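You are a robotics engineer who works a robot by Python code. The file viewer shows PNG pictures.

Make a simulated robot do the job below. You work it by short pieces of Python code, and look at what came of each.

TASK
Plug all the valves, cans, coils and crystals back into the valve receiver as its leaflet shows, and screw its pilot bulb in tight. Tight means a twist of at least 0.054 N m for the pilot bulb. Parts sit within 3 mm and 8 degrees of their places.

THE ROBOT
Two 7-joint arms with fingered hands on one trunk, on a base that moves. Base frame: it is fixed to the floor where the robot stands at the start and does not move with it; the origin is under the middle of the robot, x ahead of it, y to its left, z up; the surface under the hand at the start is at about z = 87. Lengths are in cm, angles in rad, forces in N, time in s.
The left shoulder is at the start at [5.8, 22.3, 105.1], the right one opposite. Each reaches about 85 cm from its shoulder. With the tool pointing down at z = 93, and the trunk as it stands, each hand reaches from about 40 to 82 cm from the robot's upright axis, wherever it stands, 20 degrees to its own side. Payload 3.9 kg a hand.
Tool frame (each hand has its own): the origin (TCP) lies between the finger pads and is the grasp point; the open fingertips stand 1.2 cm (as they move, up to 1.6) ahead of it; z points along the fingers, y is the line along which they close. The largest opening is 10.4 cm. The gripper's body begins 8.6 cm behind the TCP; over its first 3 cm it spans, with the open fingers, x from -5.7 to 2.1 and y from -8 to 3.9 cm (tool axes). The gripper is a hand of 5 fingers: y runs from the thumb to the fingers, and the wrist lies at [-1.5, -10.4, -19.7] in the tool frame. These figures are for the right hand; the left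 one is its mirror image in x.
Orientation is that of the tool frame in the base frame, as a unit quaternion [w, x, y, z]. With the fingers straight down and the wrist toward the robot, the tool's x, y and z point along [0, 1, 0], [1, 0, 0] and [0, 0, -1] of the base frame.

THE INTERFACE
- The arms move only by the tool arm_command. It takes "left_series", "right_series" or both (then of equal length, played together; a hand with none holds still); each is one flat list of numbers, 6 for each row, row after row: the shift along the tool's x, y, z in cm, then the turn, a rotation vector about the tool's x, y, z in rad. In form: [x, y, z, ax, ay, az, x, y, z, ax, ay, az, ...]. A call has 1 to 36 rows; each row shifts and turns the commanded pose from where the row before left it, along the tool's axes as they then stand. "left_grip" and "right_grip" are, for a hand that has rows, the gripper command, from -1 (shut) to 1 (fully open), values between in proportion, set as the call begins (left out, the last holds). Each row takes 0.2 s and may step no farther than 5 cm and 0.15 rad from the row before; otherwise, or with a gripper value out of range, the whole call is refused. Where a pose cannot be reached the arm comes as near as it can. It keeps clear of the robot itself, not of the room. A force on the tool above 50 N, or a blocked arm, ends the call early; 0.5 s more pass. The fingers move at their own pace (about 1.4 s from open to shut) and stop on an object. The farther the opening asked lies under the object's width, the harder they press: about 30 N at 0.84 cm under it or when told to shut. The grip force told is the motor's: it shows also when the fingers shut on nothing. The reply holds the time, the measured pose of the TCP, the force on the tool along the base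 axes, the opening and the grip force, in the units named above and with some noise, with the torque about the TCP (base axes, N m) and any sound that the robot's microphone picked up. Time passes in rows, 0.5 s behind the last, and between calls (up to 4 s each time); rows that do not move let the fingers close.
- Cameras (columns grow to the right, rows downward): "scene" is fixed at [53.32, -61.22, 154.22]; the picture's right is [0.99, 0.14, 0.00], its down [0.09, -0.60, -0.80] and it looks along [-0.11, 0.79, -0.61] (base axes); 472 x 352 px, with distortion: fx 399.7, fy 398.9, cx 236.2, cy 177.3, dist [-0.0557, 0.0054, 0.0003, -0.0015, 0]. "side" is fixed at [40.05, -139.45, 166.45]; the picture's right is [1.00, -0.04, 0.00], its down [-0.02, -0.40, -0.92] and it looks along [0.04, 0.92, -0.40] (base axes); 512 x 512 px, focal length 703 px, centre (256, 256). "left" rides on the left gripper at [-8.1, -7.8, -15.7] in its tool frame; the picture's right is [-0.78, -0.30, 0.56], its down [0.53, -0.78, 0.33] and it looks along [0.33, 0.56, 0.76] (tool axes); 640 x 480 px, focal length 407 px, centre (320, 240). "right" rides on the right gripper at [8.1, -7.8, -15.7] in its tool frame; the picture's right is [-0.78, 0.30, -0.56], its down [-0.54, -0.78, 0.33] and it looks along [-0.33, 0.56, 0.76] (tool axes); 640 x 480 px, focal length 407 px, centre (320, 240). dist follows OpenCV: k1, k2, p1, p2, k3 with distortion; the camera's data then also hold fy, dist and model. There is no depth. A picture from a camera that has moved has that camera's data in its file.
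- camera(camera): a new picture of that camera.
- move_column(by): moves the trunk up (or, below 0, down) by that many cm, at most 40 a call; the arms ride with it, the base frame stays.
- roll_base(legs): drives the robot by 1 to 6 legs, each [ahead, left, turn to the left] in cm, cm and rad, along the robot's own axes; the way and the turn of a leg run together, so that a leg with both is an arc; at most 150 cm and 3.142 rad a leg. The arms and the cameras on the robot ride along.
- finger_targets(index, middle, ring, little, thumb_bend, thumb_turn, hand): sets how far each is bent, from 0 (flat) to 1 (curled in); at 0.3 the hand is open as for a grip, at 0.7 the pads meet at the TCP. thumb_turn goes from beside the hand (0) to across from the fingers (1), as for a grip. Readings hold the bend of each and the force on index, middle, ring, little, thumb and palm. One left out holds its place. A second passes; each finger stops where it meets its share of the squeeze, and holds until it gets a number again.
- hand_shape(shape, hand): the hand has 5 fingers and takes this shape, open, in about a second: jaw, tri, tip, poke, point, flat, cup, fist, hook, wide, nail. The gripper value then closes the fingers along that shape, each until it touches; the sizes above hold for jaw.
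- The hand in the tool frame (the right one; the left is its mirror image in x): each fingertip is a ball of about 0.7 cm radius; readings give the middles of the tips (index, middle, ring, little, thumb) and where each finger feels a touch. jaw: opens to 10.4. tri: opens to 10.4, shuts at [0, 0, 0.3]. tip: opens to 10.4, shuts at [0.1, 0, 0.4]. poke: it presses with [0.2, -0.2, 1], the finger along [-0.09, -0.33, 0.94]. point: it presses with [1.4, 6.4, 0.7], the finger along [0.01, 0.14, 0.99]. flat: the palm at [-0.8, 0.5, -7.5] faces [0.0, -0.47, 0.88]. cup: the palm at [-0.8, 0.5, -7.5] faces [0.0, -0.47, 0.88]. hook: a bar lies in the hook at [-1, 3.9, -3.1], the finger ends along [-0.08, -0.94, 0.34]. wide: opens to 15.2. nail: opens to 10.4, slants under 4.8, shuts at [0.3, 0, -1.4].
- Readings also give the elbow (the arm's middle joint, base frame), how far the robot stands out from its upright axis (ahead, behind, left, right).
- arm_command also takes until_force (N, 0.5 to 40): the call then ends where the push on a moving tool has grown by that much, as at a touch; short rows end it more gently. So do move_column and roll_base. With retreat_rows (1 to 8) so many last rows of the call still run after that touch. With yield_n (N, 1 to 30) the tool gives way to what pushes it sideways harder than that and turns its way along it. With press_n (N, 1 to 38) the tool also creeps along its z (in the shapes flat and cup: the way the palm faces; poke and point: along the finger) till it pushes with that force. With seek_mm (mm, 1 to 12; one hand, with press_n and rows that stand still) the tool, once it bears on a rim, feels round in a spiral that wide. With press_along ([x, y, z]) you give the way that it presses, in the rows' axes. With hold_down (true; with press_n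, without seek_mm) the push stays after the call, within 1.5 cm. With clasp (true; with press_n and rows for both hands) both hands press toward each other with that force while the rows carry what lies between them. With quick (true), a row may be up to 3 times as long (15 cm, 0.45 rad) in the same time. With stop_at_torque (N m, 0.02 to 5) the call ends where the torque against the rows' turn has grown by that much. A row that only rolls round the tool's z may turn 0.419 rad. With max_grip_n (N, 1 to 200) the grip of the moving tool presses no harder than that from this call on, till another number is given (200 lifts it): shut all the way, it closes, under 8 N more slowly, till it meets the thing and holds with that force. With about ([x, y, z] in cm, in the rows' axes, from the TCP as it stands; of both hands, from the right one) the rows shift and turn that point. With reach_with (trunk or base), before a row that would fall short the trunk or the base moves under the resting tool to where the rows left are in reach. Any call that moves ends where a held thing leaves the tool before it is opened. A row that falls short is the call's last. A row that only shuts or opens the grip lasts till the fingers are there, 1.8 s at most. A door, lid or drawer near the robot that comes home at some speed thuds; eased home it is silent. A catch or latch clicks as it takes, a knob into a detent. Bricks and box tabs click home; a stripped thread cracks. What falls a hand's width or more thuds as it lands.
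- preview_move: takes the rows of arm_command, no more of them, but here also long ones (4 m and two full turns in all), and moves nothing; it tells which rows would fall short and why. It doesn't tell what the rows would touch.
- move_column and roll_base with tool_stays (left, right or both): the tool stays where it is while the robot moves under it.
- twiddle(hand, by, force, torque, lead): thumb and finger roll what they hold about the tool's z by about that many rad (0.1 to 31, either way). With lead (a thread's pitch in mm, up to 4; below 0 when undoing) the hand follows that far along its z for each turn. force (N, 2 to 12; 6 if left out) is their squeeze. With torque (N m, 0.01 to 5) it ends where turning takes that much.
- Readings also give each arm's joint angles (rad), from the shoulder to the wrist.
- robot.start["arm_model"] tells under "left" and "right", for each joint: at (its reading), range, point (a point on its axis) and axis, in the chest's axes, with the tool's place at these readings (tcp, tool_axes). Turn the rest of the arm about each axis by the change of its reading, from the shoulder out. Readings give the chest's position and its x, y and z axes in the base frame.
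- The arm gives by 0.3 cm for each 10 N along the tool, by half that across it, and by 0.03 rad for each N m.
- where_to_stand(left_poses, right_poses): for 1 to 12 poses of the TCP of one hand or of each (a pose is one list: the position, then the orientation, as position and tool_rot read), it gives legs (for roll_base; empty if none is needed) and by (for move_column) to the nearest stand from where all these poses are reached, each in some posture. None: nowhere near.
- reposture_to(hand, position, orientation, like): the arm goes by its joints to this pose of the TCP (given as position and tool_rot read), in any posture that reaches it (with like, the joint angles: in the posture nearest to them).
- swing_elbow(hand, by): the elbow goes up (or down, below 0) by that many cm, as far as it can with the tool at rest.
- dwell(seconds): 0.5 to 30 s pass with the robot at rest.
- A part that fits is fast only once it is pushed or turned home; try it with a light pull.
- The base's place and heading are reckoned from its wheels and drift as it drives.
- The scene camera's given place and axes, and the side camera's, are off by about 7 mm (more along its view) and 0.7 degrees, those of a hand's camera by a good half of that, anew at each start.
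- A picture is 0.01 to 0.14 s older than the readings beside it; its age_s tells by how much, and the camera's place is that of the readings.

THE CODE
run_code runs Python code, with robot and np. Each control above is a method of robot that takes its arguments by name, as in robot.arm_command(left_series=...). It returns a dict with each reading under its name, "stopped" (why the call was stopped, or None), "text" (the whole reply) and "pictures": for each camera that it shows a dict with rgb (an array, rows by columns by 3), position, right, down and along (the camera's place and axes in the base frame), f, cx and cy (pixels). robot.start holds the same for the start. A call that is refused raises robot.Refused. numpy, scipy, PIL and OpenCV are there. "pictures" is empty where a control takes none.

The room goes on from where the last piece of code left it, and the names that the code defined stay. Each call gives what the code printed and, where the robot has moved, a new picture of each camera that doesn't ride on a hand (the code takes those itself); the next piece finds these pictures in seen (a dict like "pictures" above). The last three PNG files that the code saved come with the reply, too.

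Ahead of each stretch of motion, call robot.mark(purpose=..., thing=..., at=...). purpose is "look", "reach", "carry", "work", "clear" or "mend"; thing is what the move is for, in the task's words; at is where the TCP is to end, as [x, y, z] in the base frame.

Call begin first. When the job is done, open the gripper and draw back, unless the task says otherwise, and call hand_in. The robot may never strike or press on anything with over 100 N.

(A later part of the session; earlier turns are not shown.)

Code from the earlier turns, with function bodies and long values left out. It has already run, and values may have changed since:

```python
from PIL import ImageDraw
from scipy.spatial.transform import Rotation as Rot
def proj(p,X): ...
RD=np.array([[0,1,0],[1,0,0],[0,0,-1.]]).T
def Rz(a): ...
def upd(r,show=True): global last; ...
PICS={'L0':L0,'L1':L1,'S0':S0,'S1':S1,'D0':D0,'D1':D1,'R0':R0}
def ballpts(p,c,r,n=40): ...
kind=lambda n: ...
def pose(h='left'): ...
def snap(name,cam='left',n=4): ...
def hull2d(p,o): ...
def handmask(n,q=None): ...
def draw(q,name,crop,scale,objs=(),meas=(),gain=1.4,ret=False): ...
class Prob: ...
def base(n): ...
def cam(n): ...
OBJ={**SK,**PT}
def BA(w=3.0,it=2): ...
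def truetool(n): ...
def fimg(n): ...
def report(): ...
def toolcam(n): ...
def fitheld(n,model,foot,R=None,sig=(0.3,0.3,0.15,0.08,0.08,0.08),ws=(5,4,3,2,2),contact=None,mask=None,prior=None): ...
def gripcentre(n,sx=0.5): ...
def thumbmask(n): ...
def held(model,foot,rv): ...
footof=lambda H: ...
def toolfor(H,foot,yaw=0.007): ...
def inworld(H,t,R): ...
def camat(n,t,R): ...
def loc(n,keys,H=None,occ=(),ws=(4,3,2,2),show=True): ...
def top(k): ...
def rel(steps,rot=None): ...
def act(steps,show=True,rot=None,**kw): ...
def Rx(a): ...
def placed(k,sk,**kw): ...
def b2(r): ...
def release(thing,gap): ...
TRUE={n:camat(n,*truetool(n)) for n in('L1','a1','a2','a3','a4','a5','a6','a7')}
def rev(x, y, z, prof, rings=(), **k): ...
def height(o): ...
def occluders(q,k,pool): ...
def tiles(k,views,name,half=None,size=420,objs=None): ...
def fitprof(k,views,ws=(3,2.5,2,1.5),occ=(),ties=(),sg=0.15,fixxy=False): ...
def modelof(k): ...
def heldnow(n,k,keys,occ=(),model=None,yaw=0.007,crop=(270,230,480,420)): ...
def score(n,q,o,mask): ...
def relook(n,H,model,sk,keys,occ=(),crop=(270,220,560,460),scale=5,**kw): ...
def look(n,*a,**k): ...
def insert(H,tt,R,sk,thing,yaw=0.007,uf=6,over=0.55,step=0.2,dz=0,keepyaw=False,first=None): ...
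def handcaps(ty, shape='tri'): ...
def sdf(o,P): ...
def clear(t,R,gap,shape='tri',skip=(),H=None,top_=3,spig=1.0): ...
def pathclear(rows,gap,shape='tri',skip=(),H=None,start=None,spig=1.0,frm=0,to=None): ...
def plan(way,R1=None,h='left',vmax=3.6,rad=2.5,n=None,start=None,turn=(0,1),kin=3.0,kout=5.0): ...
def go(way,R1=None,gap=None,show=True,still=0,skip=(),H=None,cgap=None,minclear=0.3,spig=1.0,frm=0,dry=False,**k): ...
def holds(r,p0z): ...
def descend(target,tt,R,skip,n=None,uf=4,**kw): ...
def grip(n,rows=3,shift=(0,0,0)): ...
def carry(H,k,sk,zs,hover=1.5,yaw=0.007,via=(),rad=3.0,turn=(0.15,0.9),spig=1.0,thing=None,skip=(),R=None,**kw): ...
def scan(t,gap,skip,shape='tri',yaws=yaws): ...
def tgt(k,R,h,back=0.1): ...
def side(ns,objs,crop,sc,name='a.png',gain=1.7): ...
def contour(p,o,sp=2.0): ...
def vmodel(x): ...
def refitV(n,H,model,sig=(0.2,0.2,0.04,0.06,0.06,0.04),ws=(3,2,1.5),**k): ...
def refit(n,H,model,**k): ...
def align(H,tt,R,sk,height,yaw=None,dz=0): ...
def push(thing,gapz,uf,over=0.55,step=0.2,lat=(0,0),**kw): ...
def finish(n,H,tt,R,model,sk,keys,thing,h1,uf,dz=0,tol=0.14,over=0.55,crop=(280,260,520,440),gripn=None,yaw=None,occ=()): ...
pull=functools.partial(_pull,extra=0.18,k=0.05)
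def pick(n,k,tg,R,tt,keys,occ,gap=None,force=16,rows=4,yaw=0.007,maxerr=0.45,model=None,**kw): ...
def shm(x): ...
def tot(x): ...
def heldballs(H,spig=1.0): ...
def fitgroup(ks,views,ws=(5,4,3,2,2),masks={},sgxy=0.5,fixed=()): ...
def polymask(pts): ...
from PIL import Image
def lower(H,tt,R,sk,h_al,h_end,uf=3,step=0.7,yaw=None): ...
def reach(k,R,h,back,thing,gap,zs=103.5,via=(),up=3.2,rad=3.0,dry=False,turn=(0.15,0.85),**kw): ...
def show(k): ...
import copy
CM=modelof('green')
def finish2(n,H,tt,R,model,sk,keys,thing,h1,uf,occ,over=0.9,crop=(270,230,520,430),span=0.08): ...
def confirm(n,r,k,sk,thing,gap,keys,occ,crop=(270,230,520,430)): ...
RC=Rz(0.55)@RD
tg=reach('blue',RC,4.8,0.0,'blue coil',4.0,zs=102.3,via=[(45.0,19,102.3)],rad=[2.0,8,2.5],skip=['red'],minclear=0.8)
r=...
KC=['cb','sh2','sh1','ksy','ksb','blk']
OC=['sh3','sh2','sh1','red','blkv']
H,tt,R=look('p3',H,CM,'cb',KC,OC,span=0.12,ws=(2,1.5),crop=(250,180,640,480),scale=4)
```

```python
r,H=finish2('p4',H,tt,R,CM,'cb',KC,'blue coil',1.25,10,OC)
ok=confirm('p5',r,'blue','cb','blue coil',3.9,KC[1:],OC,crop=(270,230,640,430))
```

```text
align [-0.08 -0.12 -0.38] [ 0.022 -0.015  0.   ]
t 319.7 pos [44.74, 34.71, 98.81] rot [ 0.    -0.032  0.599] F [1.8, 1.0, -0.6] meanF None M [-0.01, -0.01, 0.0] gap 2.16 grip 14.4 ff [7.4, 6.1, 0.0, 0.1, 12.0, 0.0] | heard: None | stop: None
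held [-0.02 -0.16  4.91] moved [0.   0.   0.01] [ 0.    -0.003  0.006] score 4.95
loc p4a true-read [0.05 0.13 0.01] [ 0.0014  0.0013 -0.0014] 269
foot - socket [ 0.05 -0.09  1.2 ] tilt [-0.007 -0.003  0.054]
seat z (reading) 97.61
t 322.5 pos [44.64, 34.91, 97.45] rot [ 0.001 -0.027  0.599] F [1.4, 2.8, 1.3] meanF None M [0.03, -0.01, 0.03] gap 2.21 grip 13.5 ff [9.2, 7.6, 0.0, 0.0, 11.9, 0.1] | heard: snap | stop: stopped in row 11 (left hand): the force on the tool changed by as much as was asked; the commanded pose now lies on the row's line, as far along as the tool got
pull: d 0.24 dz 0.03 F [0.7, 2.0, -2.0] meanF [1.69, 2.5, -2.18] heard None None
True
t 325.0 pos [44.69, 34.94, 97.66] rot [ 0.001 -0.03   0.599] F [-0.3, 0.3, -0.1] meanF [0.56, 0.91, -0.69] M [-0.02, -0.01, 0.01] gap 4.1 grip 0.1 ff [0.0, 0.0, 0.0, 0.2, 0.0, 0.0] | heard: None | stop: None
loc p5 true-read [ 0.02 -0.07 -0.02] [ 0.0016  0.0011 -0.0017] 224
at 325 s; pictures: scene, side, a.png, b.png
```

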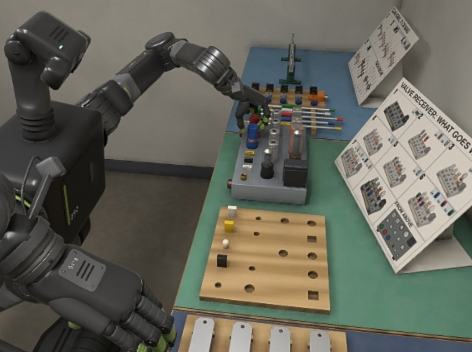

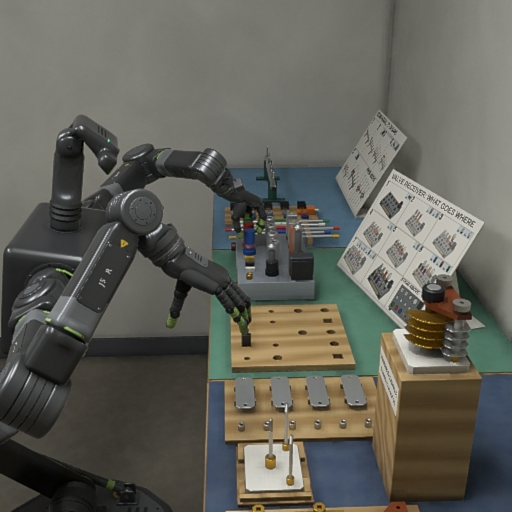

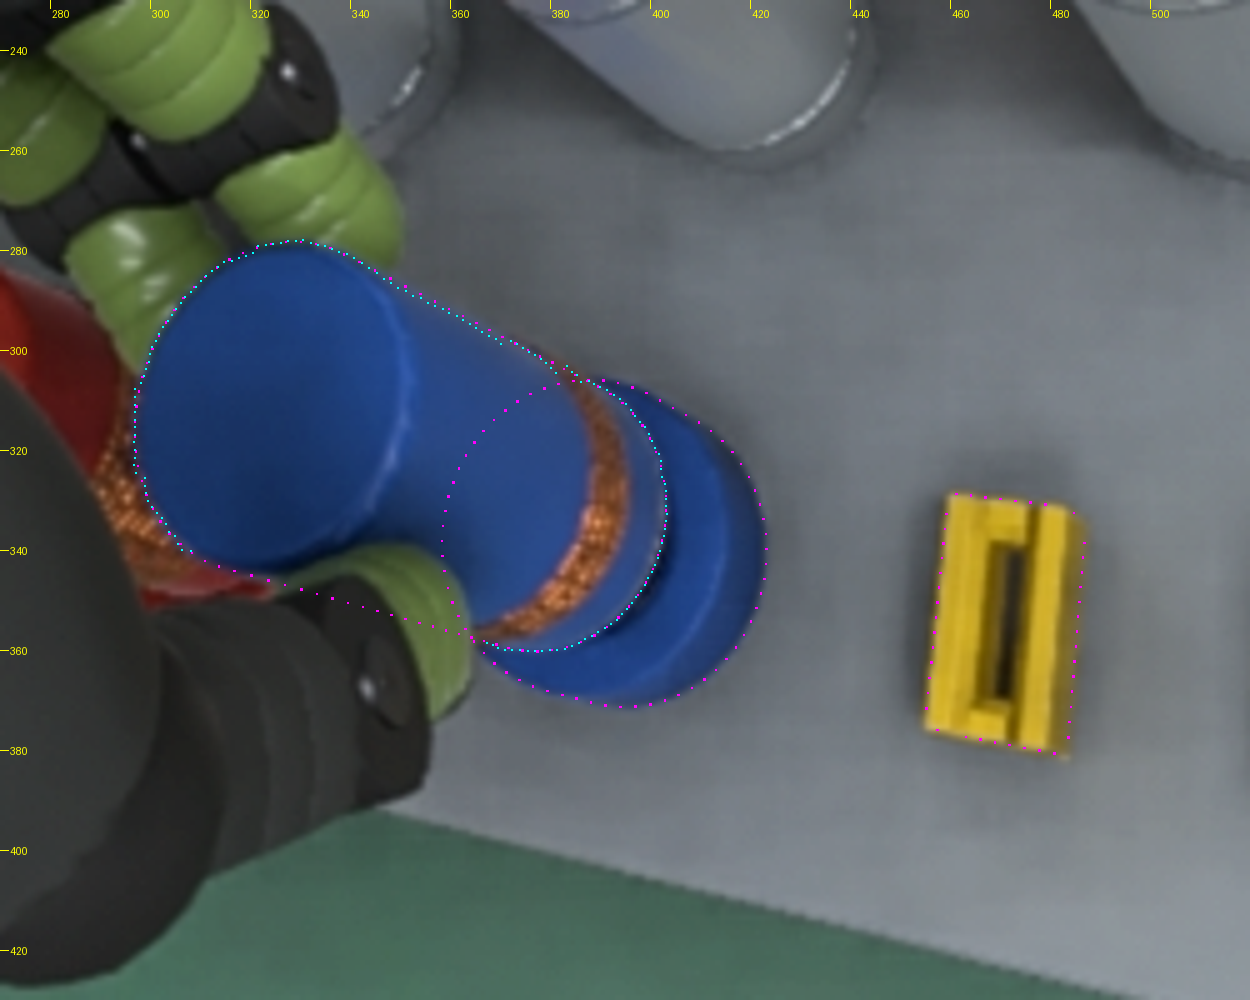

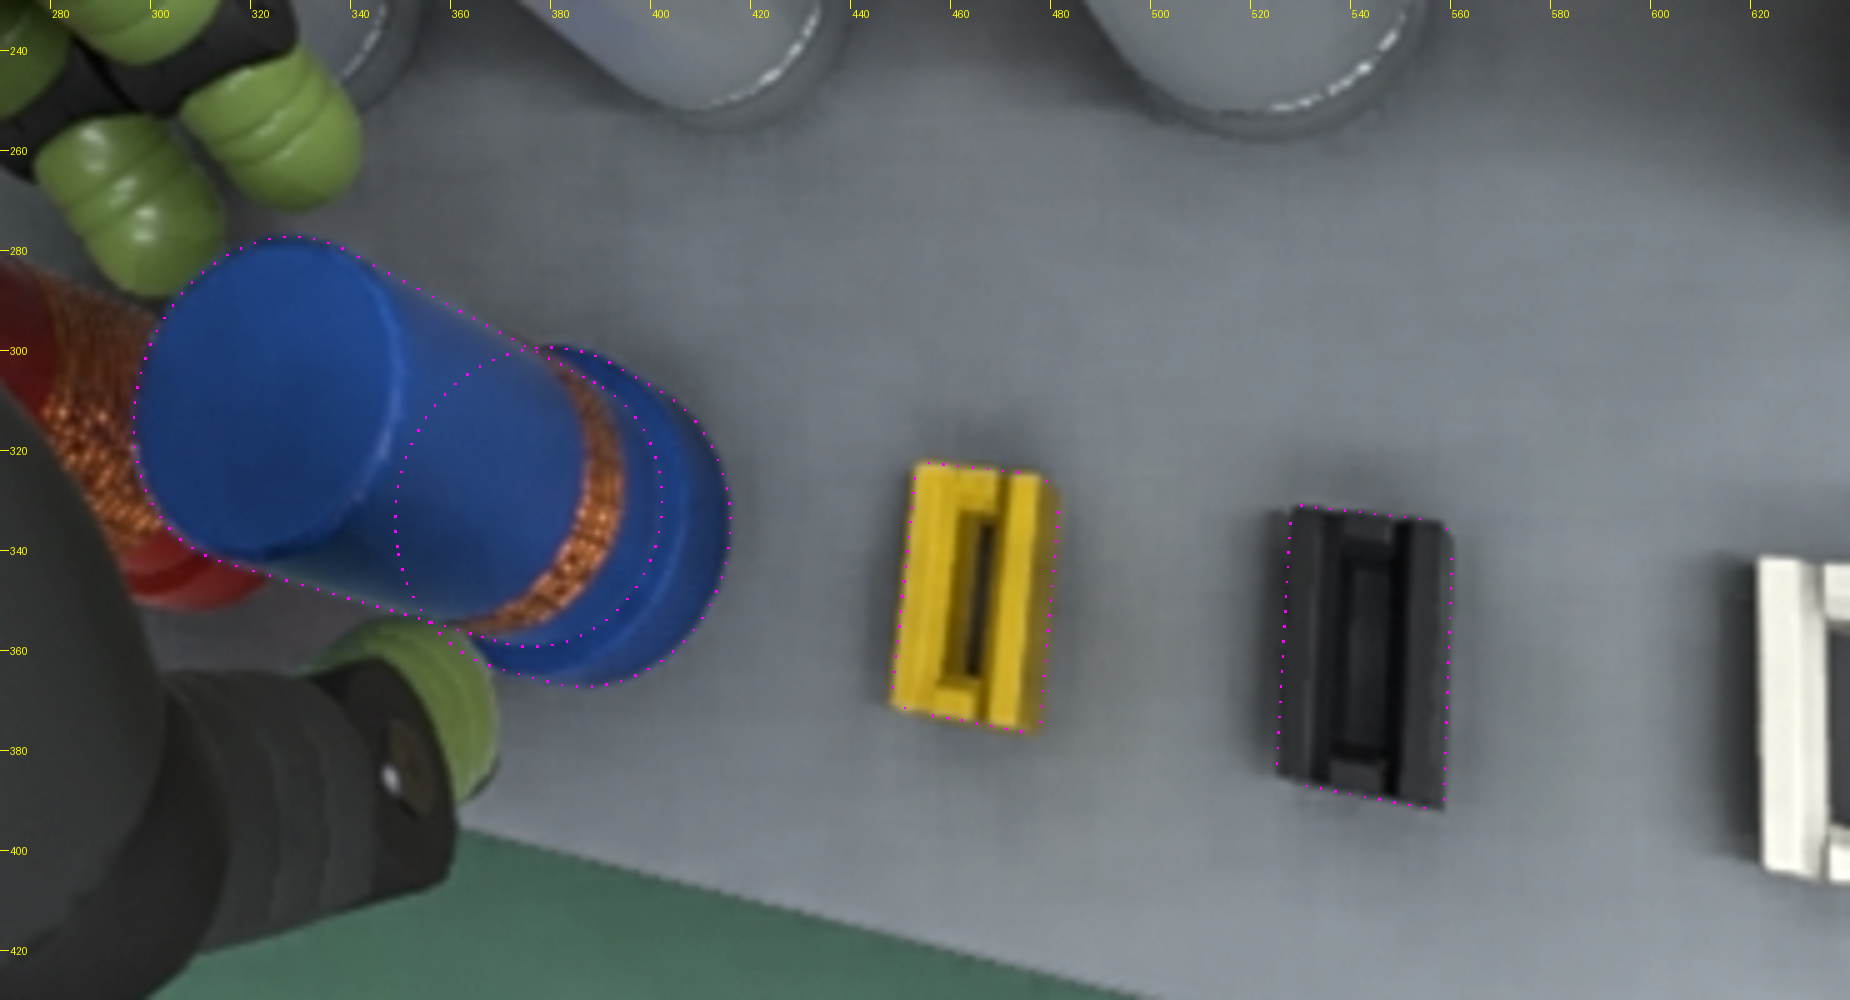

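```python
def visible(k,names=None):
    out=[]
    for n in (names or TRUE):
        if kind(n)!='L' and n!='R0': continue
        q=TRUE[n];o=OBJ[k];c=footof(o)+[0,0,o['h']/2]
        if (c-q['position'])@q['along']<5: continue
        uv=proj(q,c[None])[0]
        if 10<uv[0]<630 and 10<uv[1]<470 and not handmask(n)[int(uv[1]),int(uv[0])]: out.append((n,round(float(np.linalg.norm(c-q['position'])),0)))
    return out
for k in ['kblk','kyel','kwh','bulb','bs','ksy','ksb','ksw']: print(k,visible(k))
```

```text
kblk [('R0', 40.0), ('h1', 25.0), ('i1', 27.0), ('k1', 24.0), ('k2a', 21.0), ('o1', 27.0), ('o2a', 25.0)]
kyel [('g1', 25.0), ('o1', 34.0)]
kwh [('f1', 25.0), ('f2a', 22.0)]
bulb [('i1', 31.0), ('k1', 26.0), ('k2a', 23.0), ('o2a', 29.0)]
bs [('e3', 24.0), ('e5', 22.0), ('j1', 34.0)]
ksy [('i1', 56.0), ('m3', 30.0), ('m4', 27.0), ('m5', 25.0), ('o3', 23.0), ('o5', 20.0), ('p3', 24.0), ('p5', 22.0)]
ksb [('e3', 27.0), ('e5', 25.0), ('i1', 53.0), ('i3', 25.0), ('i4a', 24.0), ('m3', 29.0), ('m4', 25.0), ('m5', 24.0), ('p3', 23.0), ('p5', 21.0)]
ksw [('e3', 26.0), ('e5', 24.0), ('i1', 50.0)]
at 325 s; pictures: none, as the robot has not moved
```

```python
fitgroup(['kblk','kyel','kwh'],['R0','h1','i1','k1','k2a','o1','o2a','g1','f1','f2a','S_c1'],ws=(3,2,2,1.5))
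tiles('kblk',['R0','h1','i1','k1','k2a','o1'],'a.png')
ims=[]
tiles('kyel',['g1','o1','S_c1'],'b.png');tiles('kwh',['f1','f2a','S_c1'],'c.png')
A=Image.open('b.png');B=Image.open('c.png');W=Image.new('RGB',(A.width,A.height*2));W.paste(A,(0,0));W.paste(B,(0,A.height));W.save('b.png')
tiles('bulb',['i1','k1','k2a','o2a','R0','S_c1'],'c.png',half=26)
```

```text
['kblk', 'kyel', 'kwh'] [ 2.016  1.021  2.834 42.819 -6.522  0.01  42.737  3.876  0.01  42.677  9.092  0.01 ]
at 325 s; pictures: a.png, b.png, c.png
```

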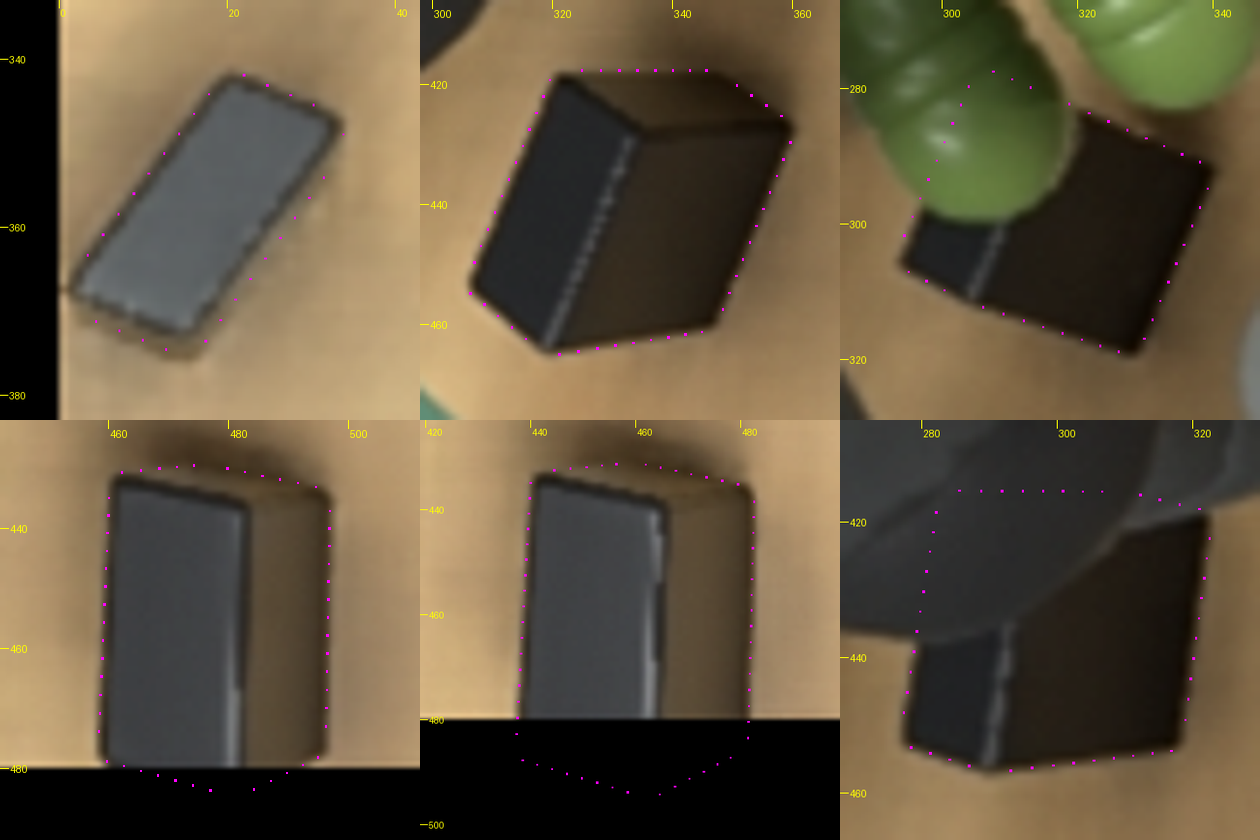

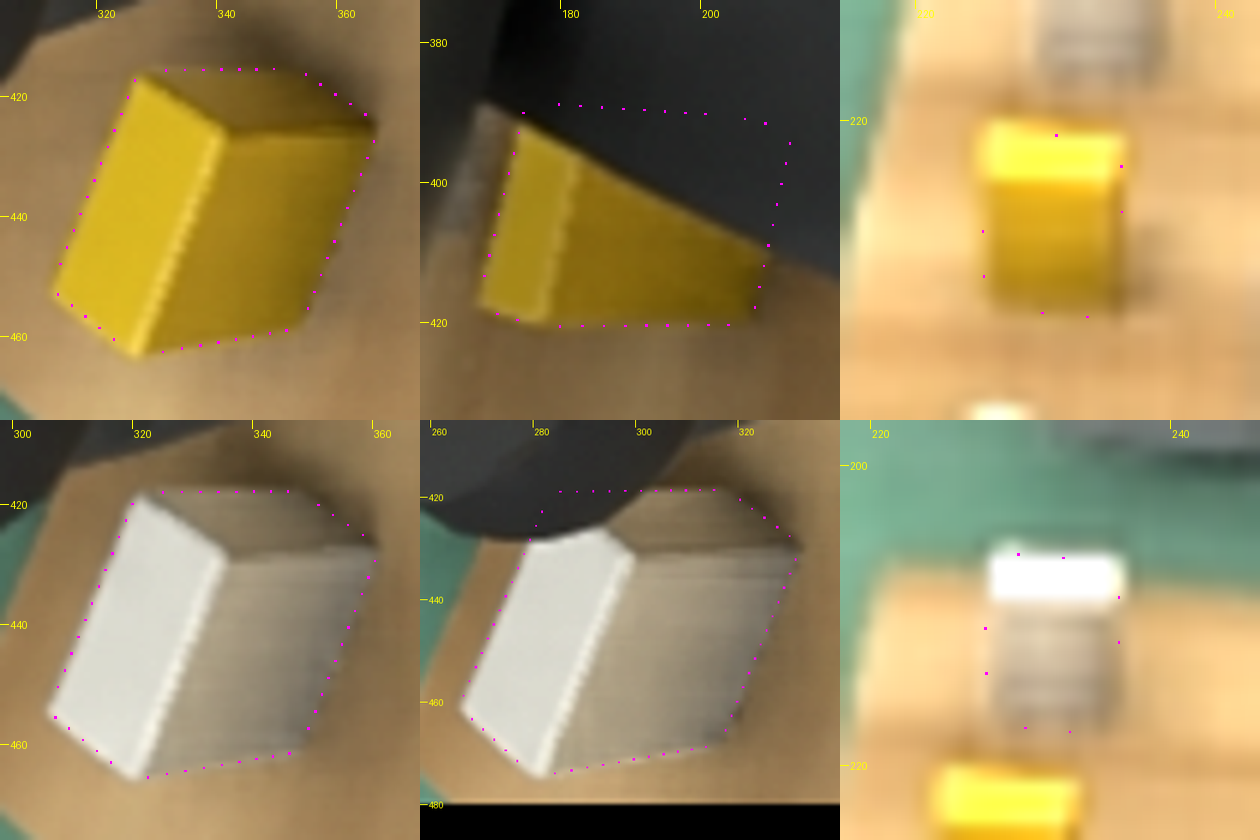

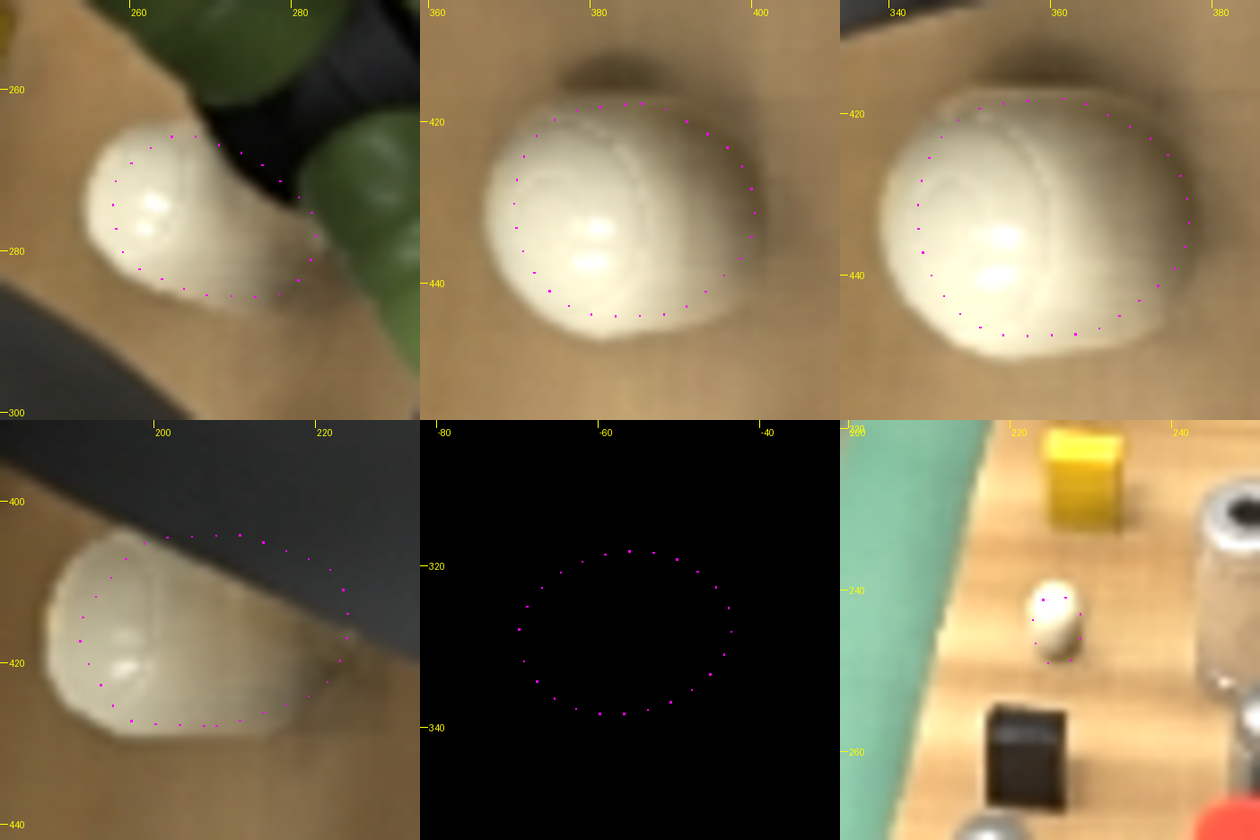

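```python
tiles('bs',['e3','e5','j1'],'a.png',half=28)
tiles('ksw',['e3','e5','i1'],'b.png',half=45)
```

```text
at 325 s; pictures: a.png, b.png
```

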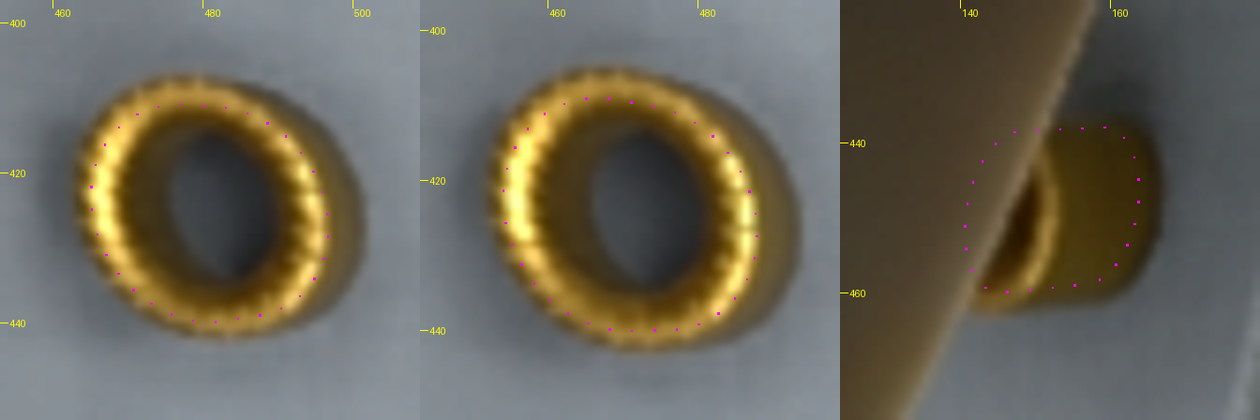

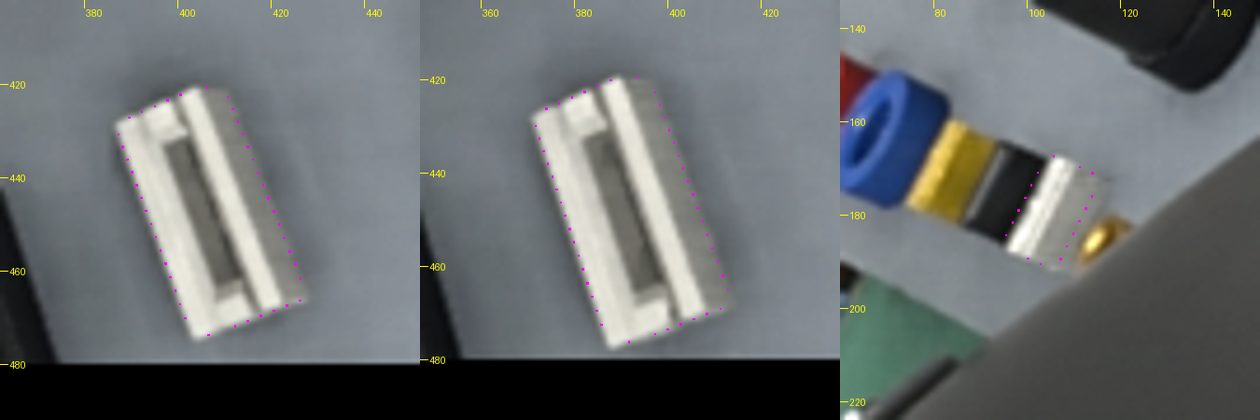

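```python
OBJ['bs'].update(a=1.55,b=1.55,h=1.1,x=44.27,y=19.22)
fitgroup(['bs'],['e3','e5','j1'],ws=(1.5,1.2,1.0))
tiles('bs',['e3','e5','j1'],'a.png',half=28)
fitgroup(['ksy','ksb','ksw'],['e3','e5','i3','i4a','m3','m4','m5','o3','o5','p3','p5'],ws=(2,1.5,1.5))
tiles('ksy',['m3','m4','o3','o5','p3','p5'],'b.png')
OBJ['bulb'].update(x=42.77,y=-1.32,prof=[(0,0.6),(0.6,0.76),(1.6,0.76),(2.1,0.58),(2.4,0.25)],rings=[])
fitprof('bulb',['i1','k1','k2a','o2a','o1'],ws=(2,1.5,1.5),sg=0.12)
tiles('bulb',['i1','k1','k2a','o2a','o1','S_c1'],'c.png',half=26)
```

```text
['bs'] [ 1.486  1.55   1.205 44.212 19.081 -0.   ]
['ksy', 'ksb', 'ksw'] [ 2.353  1.176  0.837 44.595 30.324  0.006 44.602 26.928  0.004 44.627 23.537  0.01 ]
bulb [42.78 -1.33] [[0.0, 0.58], [0.55, 0.75], [1.67, 0.74], [2.07, 0.59], [2.37, 0.23]]
at 325 s; pictures: a.png, b.png, c.png
```

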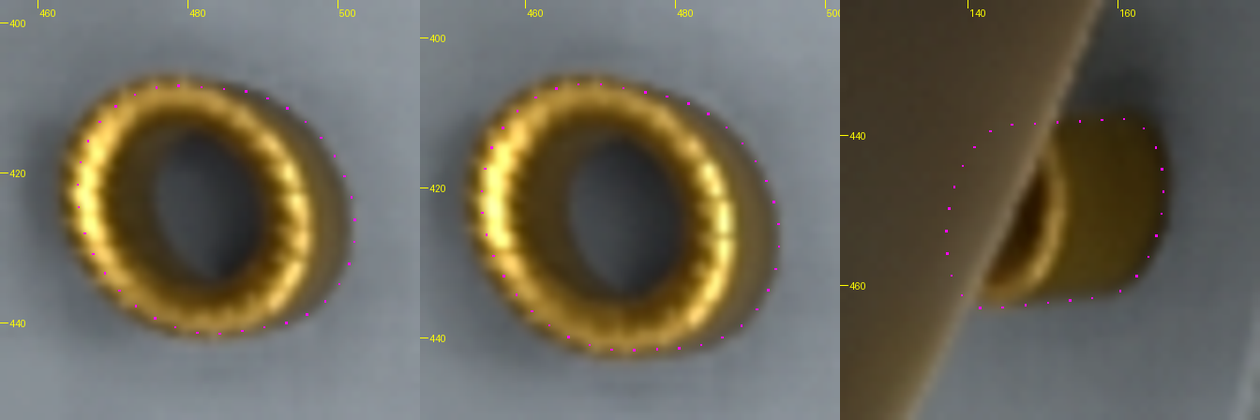

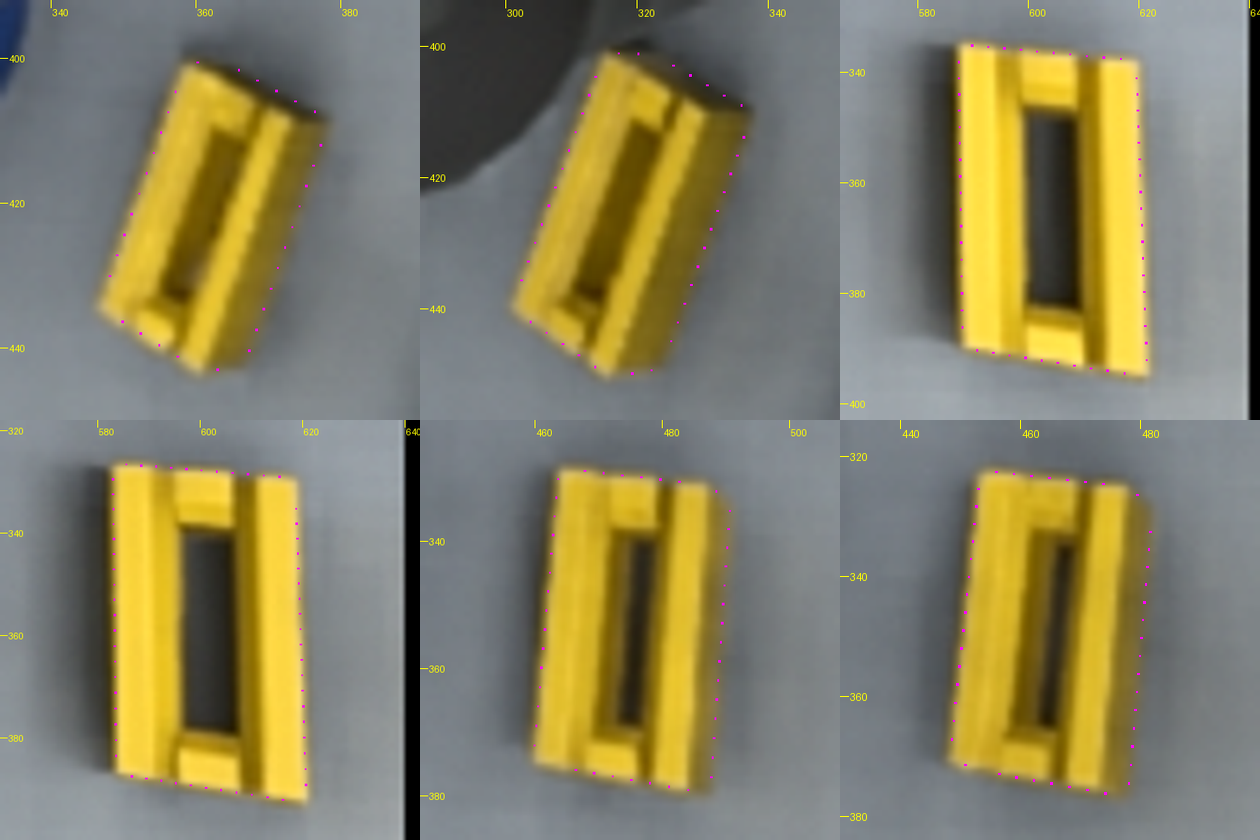

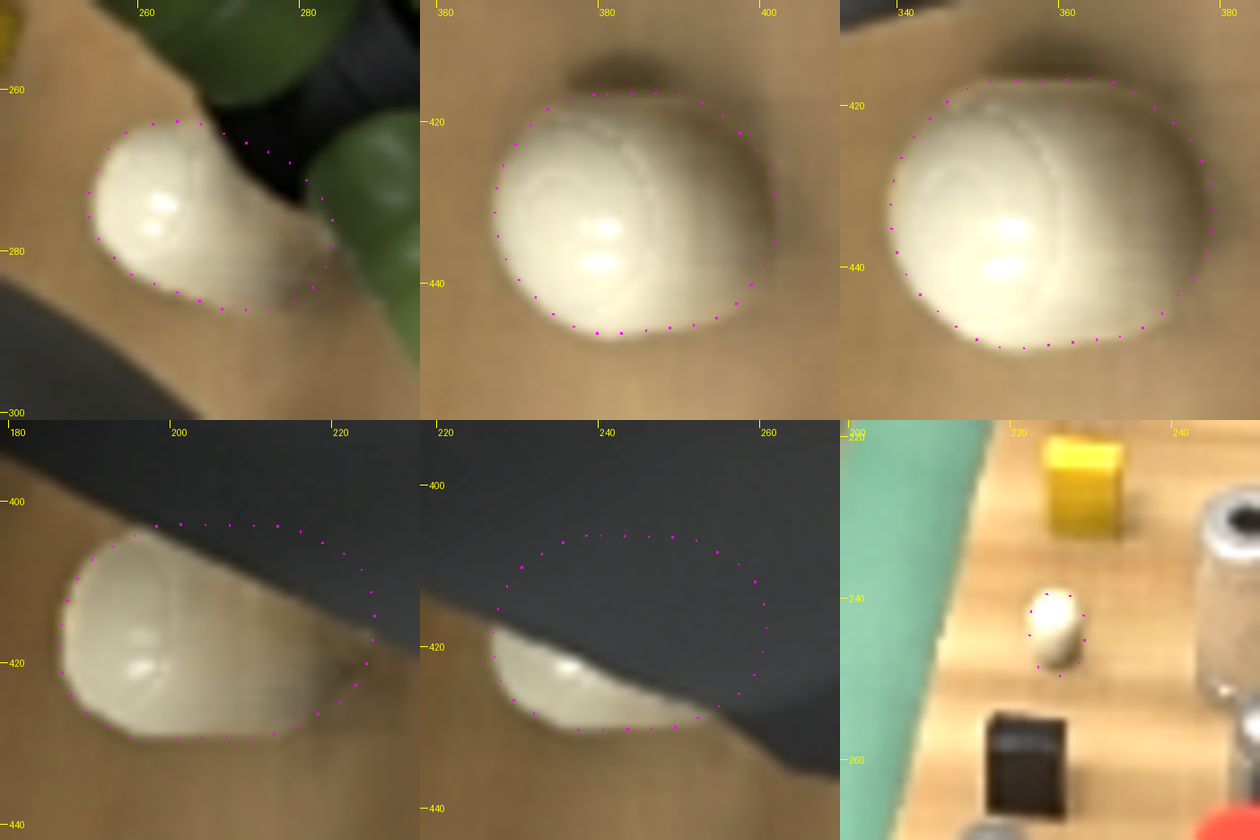

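```python
OBJ['bs'].update(a=1.56,b=1.56,h=1.2,x=44.22,y=19.13)
O0=copy.deepcopy(OBJ)
for k,sk in [('kyel','ksy'),('kblk','ksb'),('kwh','ksw')]:
    t=top(sk)+[0,0,2.2]
    for nm,yw,g in (('end',0,2.9),('flat+',np.pi/2,1.9),('flat-',-np.pi/2,1.9)):
        print(sk,nm,[(th,clear(t,Rx(th)@Rz(yw)@RD,g,'tip',[k,sk,'chassis'])[:2]) for th in (0,0.15,0.3,0.45)])
    placed(k,sk)
for k in O0: OBJ[k]=O0[k]
print(Rx(0.3)@RD)
print(robot.start['arm_model']['left'].keys() if hasattr(robot.start['arm_model']['left'],'keys') else '')
```

```text
ksy end [(0, [(-0.03, 'blue'), (0.4, 'sh1')]), (0.15, [(0.19, 'sh1'), (0.66, 'blue')]), (0.3, [(0.06, 'sh1'), (0.65, 'v1')]), (0.45, [(0.0, 'sh1'), (0.5, 'v1')])]
ksy flat+ [(0, [(-1.27, 'blue'), (1.17, 'cb')]), (0.15, [(-0.88, 'blue'), (1.24, 'ksb')]), (0.3, [(-0.39, 'blue'), (1.12, 'ksb')]), (0.45, [(0.17, 'blue'), (1.02, 'ksb')])]
ksy flat- [(0, [(-0.86, 'blue'), (1.11, 'cb')]), (0.15, [(-0.38, 'blue'), (0.89, 'sh1')]), (0.3, [(0.19, 'blue'), (0.71, 'sh1')]), (0.45, [(0.49, 'blkv'), (0.57, 'blue')])]
ksb end [(0, [(0.75, 'sh1'), (1.36, 'v1')]), (0.15, [(1.07, 'sh1'), (1.52, 'v1')]), (0.3, [(1.13, 'blkv'), (1.25, 'sh1')]), (0.45, [(0.41, 'blkv'), (1.48, 'sh1')])]
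ksb flat+ [(0, [(-0.46, 'kyel'), (1.42, 'ksw')]), (0.15, [(-0.13, 'kyel'), (1.24, 'ksw')]), (0.3, [(0.17, 'kyel'), (1.12, 'ksw')]), (0.45, [(0.41, 'kyel'), (1.01, 'ksw')])]
ksb flat- [(0, [(-0.14, 'kyel'), (0.94, 'blkv')]), (0.15, [(0.11, 'blkv'), (0.12, 'kyel')]), (0.3, [(-0.54, 'blkv'), (0.32, 'kyel')]), (0.45, [(-1.12, 'blkv'), (0.44, 'kyel')])]
ksw end [(0, [(-0.48, 'blkv'), (1.73, 'blk')]), (0.15, [(-0.75, 'blkv'), (1.73, 'blk')]), (0.3, [(-0.9, 'blkv'), (1.72, 'blk')]), (0.45, [(-0.94, 'blkv'), (1.71, 'blk')])]
ksw flat+ [(0, [(-0.47, 'kblk'), (1.47, 'ksb')]), (0.15, [(-0.13, 'kblk'), (1.62, 'bs')]), (0.3, [(0.16, 'kblk'), (1.47, 'bs')]), (0.45, [(0.41, 'kblk'), (1.25, 'bs')])]
ksw flat- [(0, [(-0.65, 'blkv'), (-0.14, 'kblk')]), (0.15, [(-0.65, 'blkv'), (0.12, 'kblk')]), (0.3, [(-0.55, 'blkv'), (0.32, 'kblk')]), (0.45, [(-0.46, 'blkv'), (0.44, 'kblk')])]
[[ 0.          1.          0.        ]
 [ 0.95533649  0.          0.29552021]
 [ 0.29552021  0.         -0.95533649]]
dict_keys(['at', 'range', 'point', 'axis', 'slides', 'tcp', 'tool_axes'])
at 325 s; pictures: none, as the robot has not moved
```

```python
Ry=lambda a:Rot.from_rotvec([0,a,0]).as_matrix()
def RK(yw,th,ph): return Rx(th)@Ry(-ph)@Rz(yw)@RD
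print(RK(0,0,0.2)[:,2]); show('blkv')
O0=copy.deepcopy(OBJ)
for k,sk in [('kyel','ksy'),('kblk','ksb'),('kwh','ksw')]:
    t=top(sk)+[0,0,2.25]
    for yw in (0,0.1):
      for ph in (0,0.1,0.15,0.2,0.25):
        print(sk,'yaw',yw,'pitch',ph,' '.join('%4.1f:%5.2f %-5s'%((th,)+clear(t,RK(yw,th,ph),2.7,'tip',[k,sk,'chassis'])[0]) for th in (-0.45,-0.3,-0.15,0,0.15,0.3)))
    placed(k,sk)
for k in O0: OBJ[k]=O0[k]
```

```text
[ 0.19866933  0.         -0.98006658]
blkv {'k': 'rev', 'x': 50.02, 'y': 21.57, 'z': 92.63, 'a': 2.0, 'h': 1.0, 'prof': [[-0.0, 1.59], [2.02, 1.59], [6.63, 1.28], [7.1, 0.57]], 'rings': [[7.1, 0.57]], 'yaw': 0.01}
ksy yaw 0 pitch 0 -0.5:-1.70 blue  -0.3:-1.14 blue  -0.1:-0.63 blue   0.0: 0.00 blue   0.1: 0.22 sh1    0.3: 0.09 sh1  
ksy yaw 0 pitch 0.1 -0.5:-1.67 blue  -0.3:-1.14 blue  -0.1:-0.63 blue   0.0: 0.02 blue   0.1: 0.56 sh1    0.3: 0.40 sh1  
ksy yaw 0 pitch 0.15 -0.5:-1.67 blue  -0.3:-1.09 blue  -0.1:-0.61 blue   0.0: 0.03 blue   0.1: 0.71 blue   0.3: 0.60 sh1  
ksy yaw 0 pitch 0.2 -0.5:-1.67 blue  -0.3:-1.09 blue  -0.1:-0.58 blue   0.0: 0.04 blue   0.1: 0.72 blue   0.3: 0.82 sh1  
ksy yaw 0 pitch 0.25 -0.5:-1.56 blue  -0.3:-1.10 blue  -0.1:-0.59 blue   0.0: 0.06 blue   0.1: 0.74 blue   0.3: 1.05 sh1  
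ksy yaw 0.1 pitch 0 -0.5:-1.72 blue  -0.3:-1.16 blue  -0.1:-0.65 blue   0.0:-0.04 blue   0.1: 0.35 sh1    0.3: 0.15 sh1  
ksy yaw 0.1 pitch 0.1 -0.5:-1.72 blue  -0.3:-1.14 blue  -0.1:-0.62 blue   0.0:-0.03 blue   0.1: 0.65 blue   0.3: 0.45 sh1  
ksy yaw 0.1 pitch 0.15 -0.5:-1.69 blue  -0.3:-1.14 blue  -0.1:-0.63 blue   0.0:-0.02 blue   0.1: 0.66 blue   0.3: 0.65 sh1  
ksy yaw 0.1 pitch 0.2 -0.5:-1.67 blue  -0.3:-1.15 blue  -0.1:-0.64 blue   0.0:-0.00 blue   0.1: 0.67 blue   0.3: 0.86 sh1  
ksy yaw 0.1 pitch 0.25 -0.5:-1.67 blue  -0.3:-1.11 blue  -0.1:-0.64 blue   0.0: 0.01 blue   0.1: 0.68 blue   0.3: 1.09 sh1  
ksb yaw 0 pitch 0 -0.5: 0.09 blue  -0.3: 0.28 sh1   -0.1: 0.51 sh1    0.0: 0.78 sh1    0.1: 1.09 sh1    0.3: 1.15 blkv 
ksb yaw 0 pitch 0.1 -0.5: 0.06 blue  -0.3: 0.52 blue  -0.1: 0.85 sh1    0.0: 1.11 sh1    0.1: 1.40 sh1    0.3: 1.45 blkv 
ksb yaw 0 pitch 0.15 -0.5:-0.06 blue  -0.3: 0.47 blue  -0.1: 1.05 sh1    0.0: 1.27 sh1    0.1: 1.54 sh1    0.3: 1.58 blkv 
ksb yaw 0 pitch 0.2 -0.5:-0.27 blue  -0.3: 0.41 blue  -0.1: 1.21 sh1    0.0: 1.43 sh1    0.1: 1.69 sh1    0.3: 1.74 blkv 
ksb yaw 0 pitch 0.25 -0.5:-0.44 blue  -0.3: 0.38 blue  -0.1: 1.23 blue   0.0: 1.60 sh1    0.1: 1.83 sh1    0.3: 1.87 blkv 
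ksb yaw 0.1 pitch 0 -0.5:-0.02 sh1   -0.3: 0.07 sh1   -0.1: 0.25 sh1    0.0: 0.49 sh1    0.1: 0.77 sh1    0.3: 1.09 sh1  
ksb yaw 0.1 pitch 0.1 -0.5:-0.35 blue  -0.3: 0.32 blue  -0.1: 0.62 sh1    0.0: 0.84 sh1    0.1: 1.11 sh1    0.3: 1.40 sh1  
ksb yaw 0.1 pitch 0.15 -0.5:-0.51 blue  -0.3: 0.23 blue  -0.1: 0.84 sh1    0.0: 1.04 sh1    0.1: 1.28 sh1    0.3: 1.55 sh1  
ksb yaw 0.1 pitch 0.2 -0.5:-0.71 blue  -0.3: 0.16 blue  -0.1: 1.02 sh1    0.0: 1.21 sh1    0.1: 1.44 sh1    0.3: 1.69 sh1  
ksb yaw 0.1 pitch 0.25 -0.5:-0.85 blue  -0.3: 0.09 blue  -0.1: 1.01 blue   0.0: 1.39 sh1    0.1: 1.61 sh1    0.3: 1.82 sh1  
ksw yaw 0 pitch 0 -0.5: 0.68 blkv  -0.3: 0.27 blkv  -0.1:-0.11 blkv   0.0:-0.45 blkv   0.1:-0.71 blkv   0.3:-0.87 blkv 
ksw yaw 0 pitch 0.1 -0.5: 0.99 blkv  -0.3: 0.58 blkv  -0.1: 0.18 blkv   0.0:-0.16 blkv   0.1:-0.41 blkv   0.3:-0.53 blkv 
ksw yaw 0 pitch 0.15 -0.5: 1.09 kblk  -0.3: 0.75 blkv  -0.1: 0.34 blkv   0.0: 0.00 blkv   0.1:-0.23 blkv   0.3:-0.34 blkv 
ksw yaw 0 pitch 0.2 -0.5: 1.06 kblk  -0.3: 0.92 blkv  -0.1: 0.51 blkv   0.0: 0.18 blkv   0.1:-0.05 blkv   0.3:-0.15 blkv 
ksw yaw 0 pitch 0.25 -0.5: 1.03 kblk  -0.3: 1.10 blkv  -0.1: 0.69 blkv   0.0: 0.36 blkv   0.1: 0.14 blkv   0.3: 0.06 blkv 
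ksw yaw 0.1 pitch 0 -0.5: 0.94 blkv  -0.3: 0.56 blkv  -0.1: 0.16 blkv   0.0:-0.21 blkv   0.1:-0.54 blkv   0.3:-0.80 blkv 
ksw yaw 0.1 pitch 0.1 -0.5: 1.09 kblk  -0.3: 0.86 blkv  -0.1: 0.43 blkv   0.0: 0.04 blkv   0.1:-0.28 blkv   0.3:-0.50 blkv 
ksw yaw 0.1 pitch 0.15 -0.5: 1.06 kblk  -0.3: 1.01 blkv  -0.1: 0.58 blkv   0.0: 0.19 blkv   0.1:-0.13 blkv   0.3:-0.33 blkv 
ksw yaw 0.1 pitch 0.2 -0.5: 1.02 kblk  -0.3: 1.17 blkv  -0.1: 0.74 blkv   0.0: 0.35 blkv   0.1: 0.04 blkv   0.3:-0.15 blkv 
ksw yaw 0.1 pitch 0.25 -0.5: 0.97 kblk  -0.3: 1.34 blkv  -0.1: 0.91 blkv   0.0: 0.52 blkv   0.1: 0.22 blkv   0.3: 0.04 blkv
at 325 s; pictures: none, as the robot has not moved
```

```python
RY=RK(0,0.2,0.15)
PC=np.array([-0.1,0,0.38])
def ktg(k,R,h=2.05,pc=None): return footof(OBJ[k])+[0,0,h]-R@(PC if pc is None else pc)
tg=ktg('kyel',RY);print(tg)
robot.mark(purpose='reach',thing='yellow crystal',at=list(tg))
p0,_=pose()
way=[np.r_[p0[:2],101.8],(43.3,16,101.8),tg+[0,0,7.5]]
print(robot.preview_move(left_series=plan(way+[tg],RY,rad=[2,6,2],turn=(0.15,0.7)))['text'][:200])
r=go(way,RY,rad=[2,6],turn=(0.15,0.85),skip=['blue'],minclear=0.8)
r=upd(robot.hand_shape(shape='tip',hand='left'));SHAPE='tip'
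print(r['left_fingertips'],r['left_bend'])
snap('q0')
```

```text
[42.67992126  3.89958683 89.91583849]
every row is in reach
left fingertips at the last pose, as now bent (base frame): [[45.3, 3.0, 89.8], [45.3, 4.7, 90.1], [41.0, 5.2, 95.9], [40.8, 6.3, 96.7], [39.8, 4.0, 89.2]]
rows 14 clear [(1.3, 'red', 0), (1.75, 'sh2', 0), (2.14, 'sh3', 0), (2.42, 'v2', 0)]
t 328.3 pos [42.51, 3.8, 97.45] rot [ 0.197 -0.154 -0.014] F [-0.2, -0.8, 0.0] meanF None M [-0.04, 0.0, 0.01] gap 4.1 grip 0.1 ff [0.0, 0.1, 0.0, 0.1, 0.0, 0.1] | heard: None | stop: None
t 329.2 pos [42.59, 3.75, 97.42] rot [ 0.197 -0.155 -0.013] F [0.5, 0.5, 0.1] meanF None M [0.0, 0.0, 0.0] gap 9.75 grip 0.3 ff [0.0, 0.0, 0.1, 0.0, 0.0, 0.0] | heard: None | stop: None
[[0.01, 5.86, 0.22], [0.91, -0.31, -4.42], [2.38, -0.7, -5.58], [3.55, -0.87, -6.2], [0.01, -5.9, 0.19]] [0.3, 0.92, 0.95, 0.96, 0.35, 0.98]
at 329 s; pictures: scene, side
```

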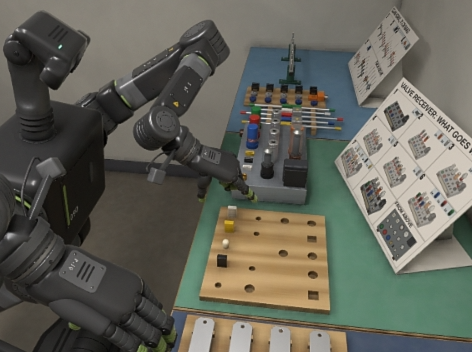

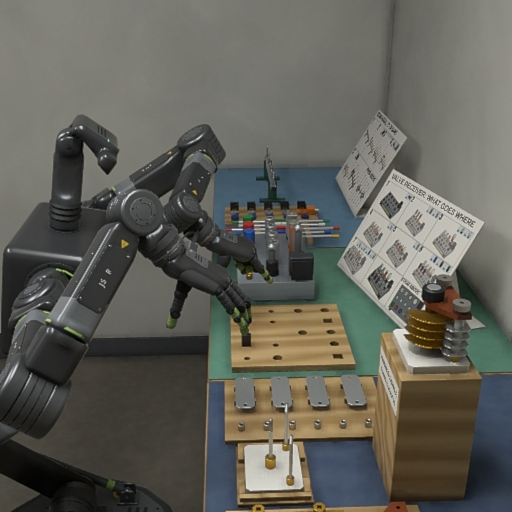

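```python
t0,R0q=loc('q0',['kyel','kwh','kblk'],occ=['kyel','kblk','bulb']);TRUE['q0']=camat('q0',t0,R0q)
draw(TRUE['q0'],'a.png',(100,120,640,480),2,[OBJ[k] for k in ['kyel','kwh','kblk','bulb','bs','ksw']])
p0,_=pose();r=go([p0+(tg+[0,0,2.3]-t0)],RY,gap=3.0,cgap=3.0,n=6,kin=1.5,kout=3)
print(r['left_fingertips'],r['left_bend'])
snap('q1');tt,R=loc('q1',['kyel','kwh','kblk'],occ=['kyel','kblk','bulb']);TRUE['q1']=camat('q1',tt,R);print(tg-tt)
def drawhand(n,name,crop,sc,objs=(),C=None,q=None):
    q0=toolcam(n);im=draw(q or TRUE[n],None,crop,sc,objs,ret=True,gain=1.8);d=ImageDraw.Draw(im)
    C=handcaps(PICS[n]['rd']['left_finger_gap']/2+0.7,SHAPE) if C is None else C
    for c in C:
        if c[2]<-8.5: continue
        uv=proj(q0,ballpts(q0,c[:3],c[3]))
        for u,v in uv: x=(u-crop[0])*sc;y=(v-crop[1])*sc;d.point((x,y),fill='cyan')
    im.save(name)
drawhand('q1','b.png',(160,140,480,440),4,[OBJ[k] for k in ['kyel','kwh','kblk','bulb']])
```

```text
loc q0 true-read [-0.01  0.05 -0.01] [ 0.0002 -0.0001  0.0017] 212
rows 6 clear [(0.99, 'kyel', 5), (3.35, 'board', 5), (4.14, 'kwh', 5), (4.71, 'bulb', 5)]
t 333.9 pos [42.65, 4.04, 92.23] rot [ 0.198 -0.147 -0.023] F [-0.3, 0.5, 0.2] meanF None M [0.02, 0.01, 0.02] gap 2.88 grip 0.0 ff [0.0, 0.1, 0.1, 0.0, 0.1, 0.0] | heard: None | stop: None
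[[-0.04, 2.22, 0.45], [0.92, -0.39, -4.66], [2.51, -0.61, -5.43], [3.63, -0.8, -6.17], [0.07, -2.34, 0.27]] [0.58, 0.93, 0.95, 0.96, 0.59, 1.0]
loc q1 true-read [ 0.01 -0.12 -0.04] [-0.0004  0.0001  0.0014] 184
[ 0.02396722 -0.02226736 -2.27847744]
at 334 s; pictures: scene, side, a.png, b.png
```

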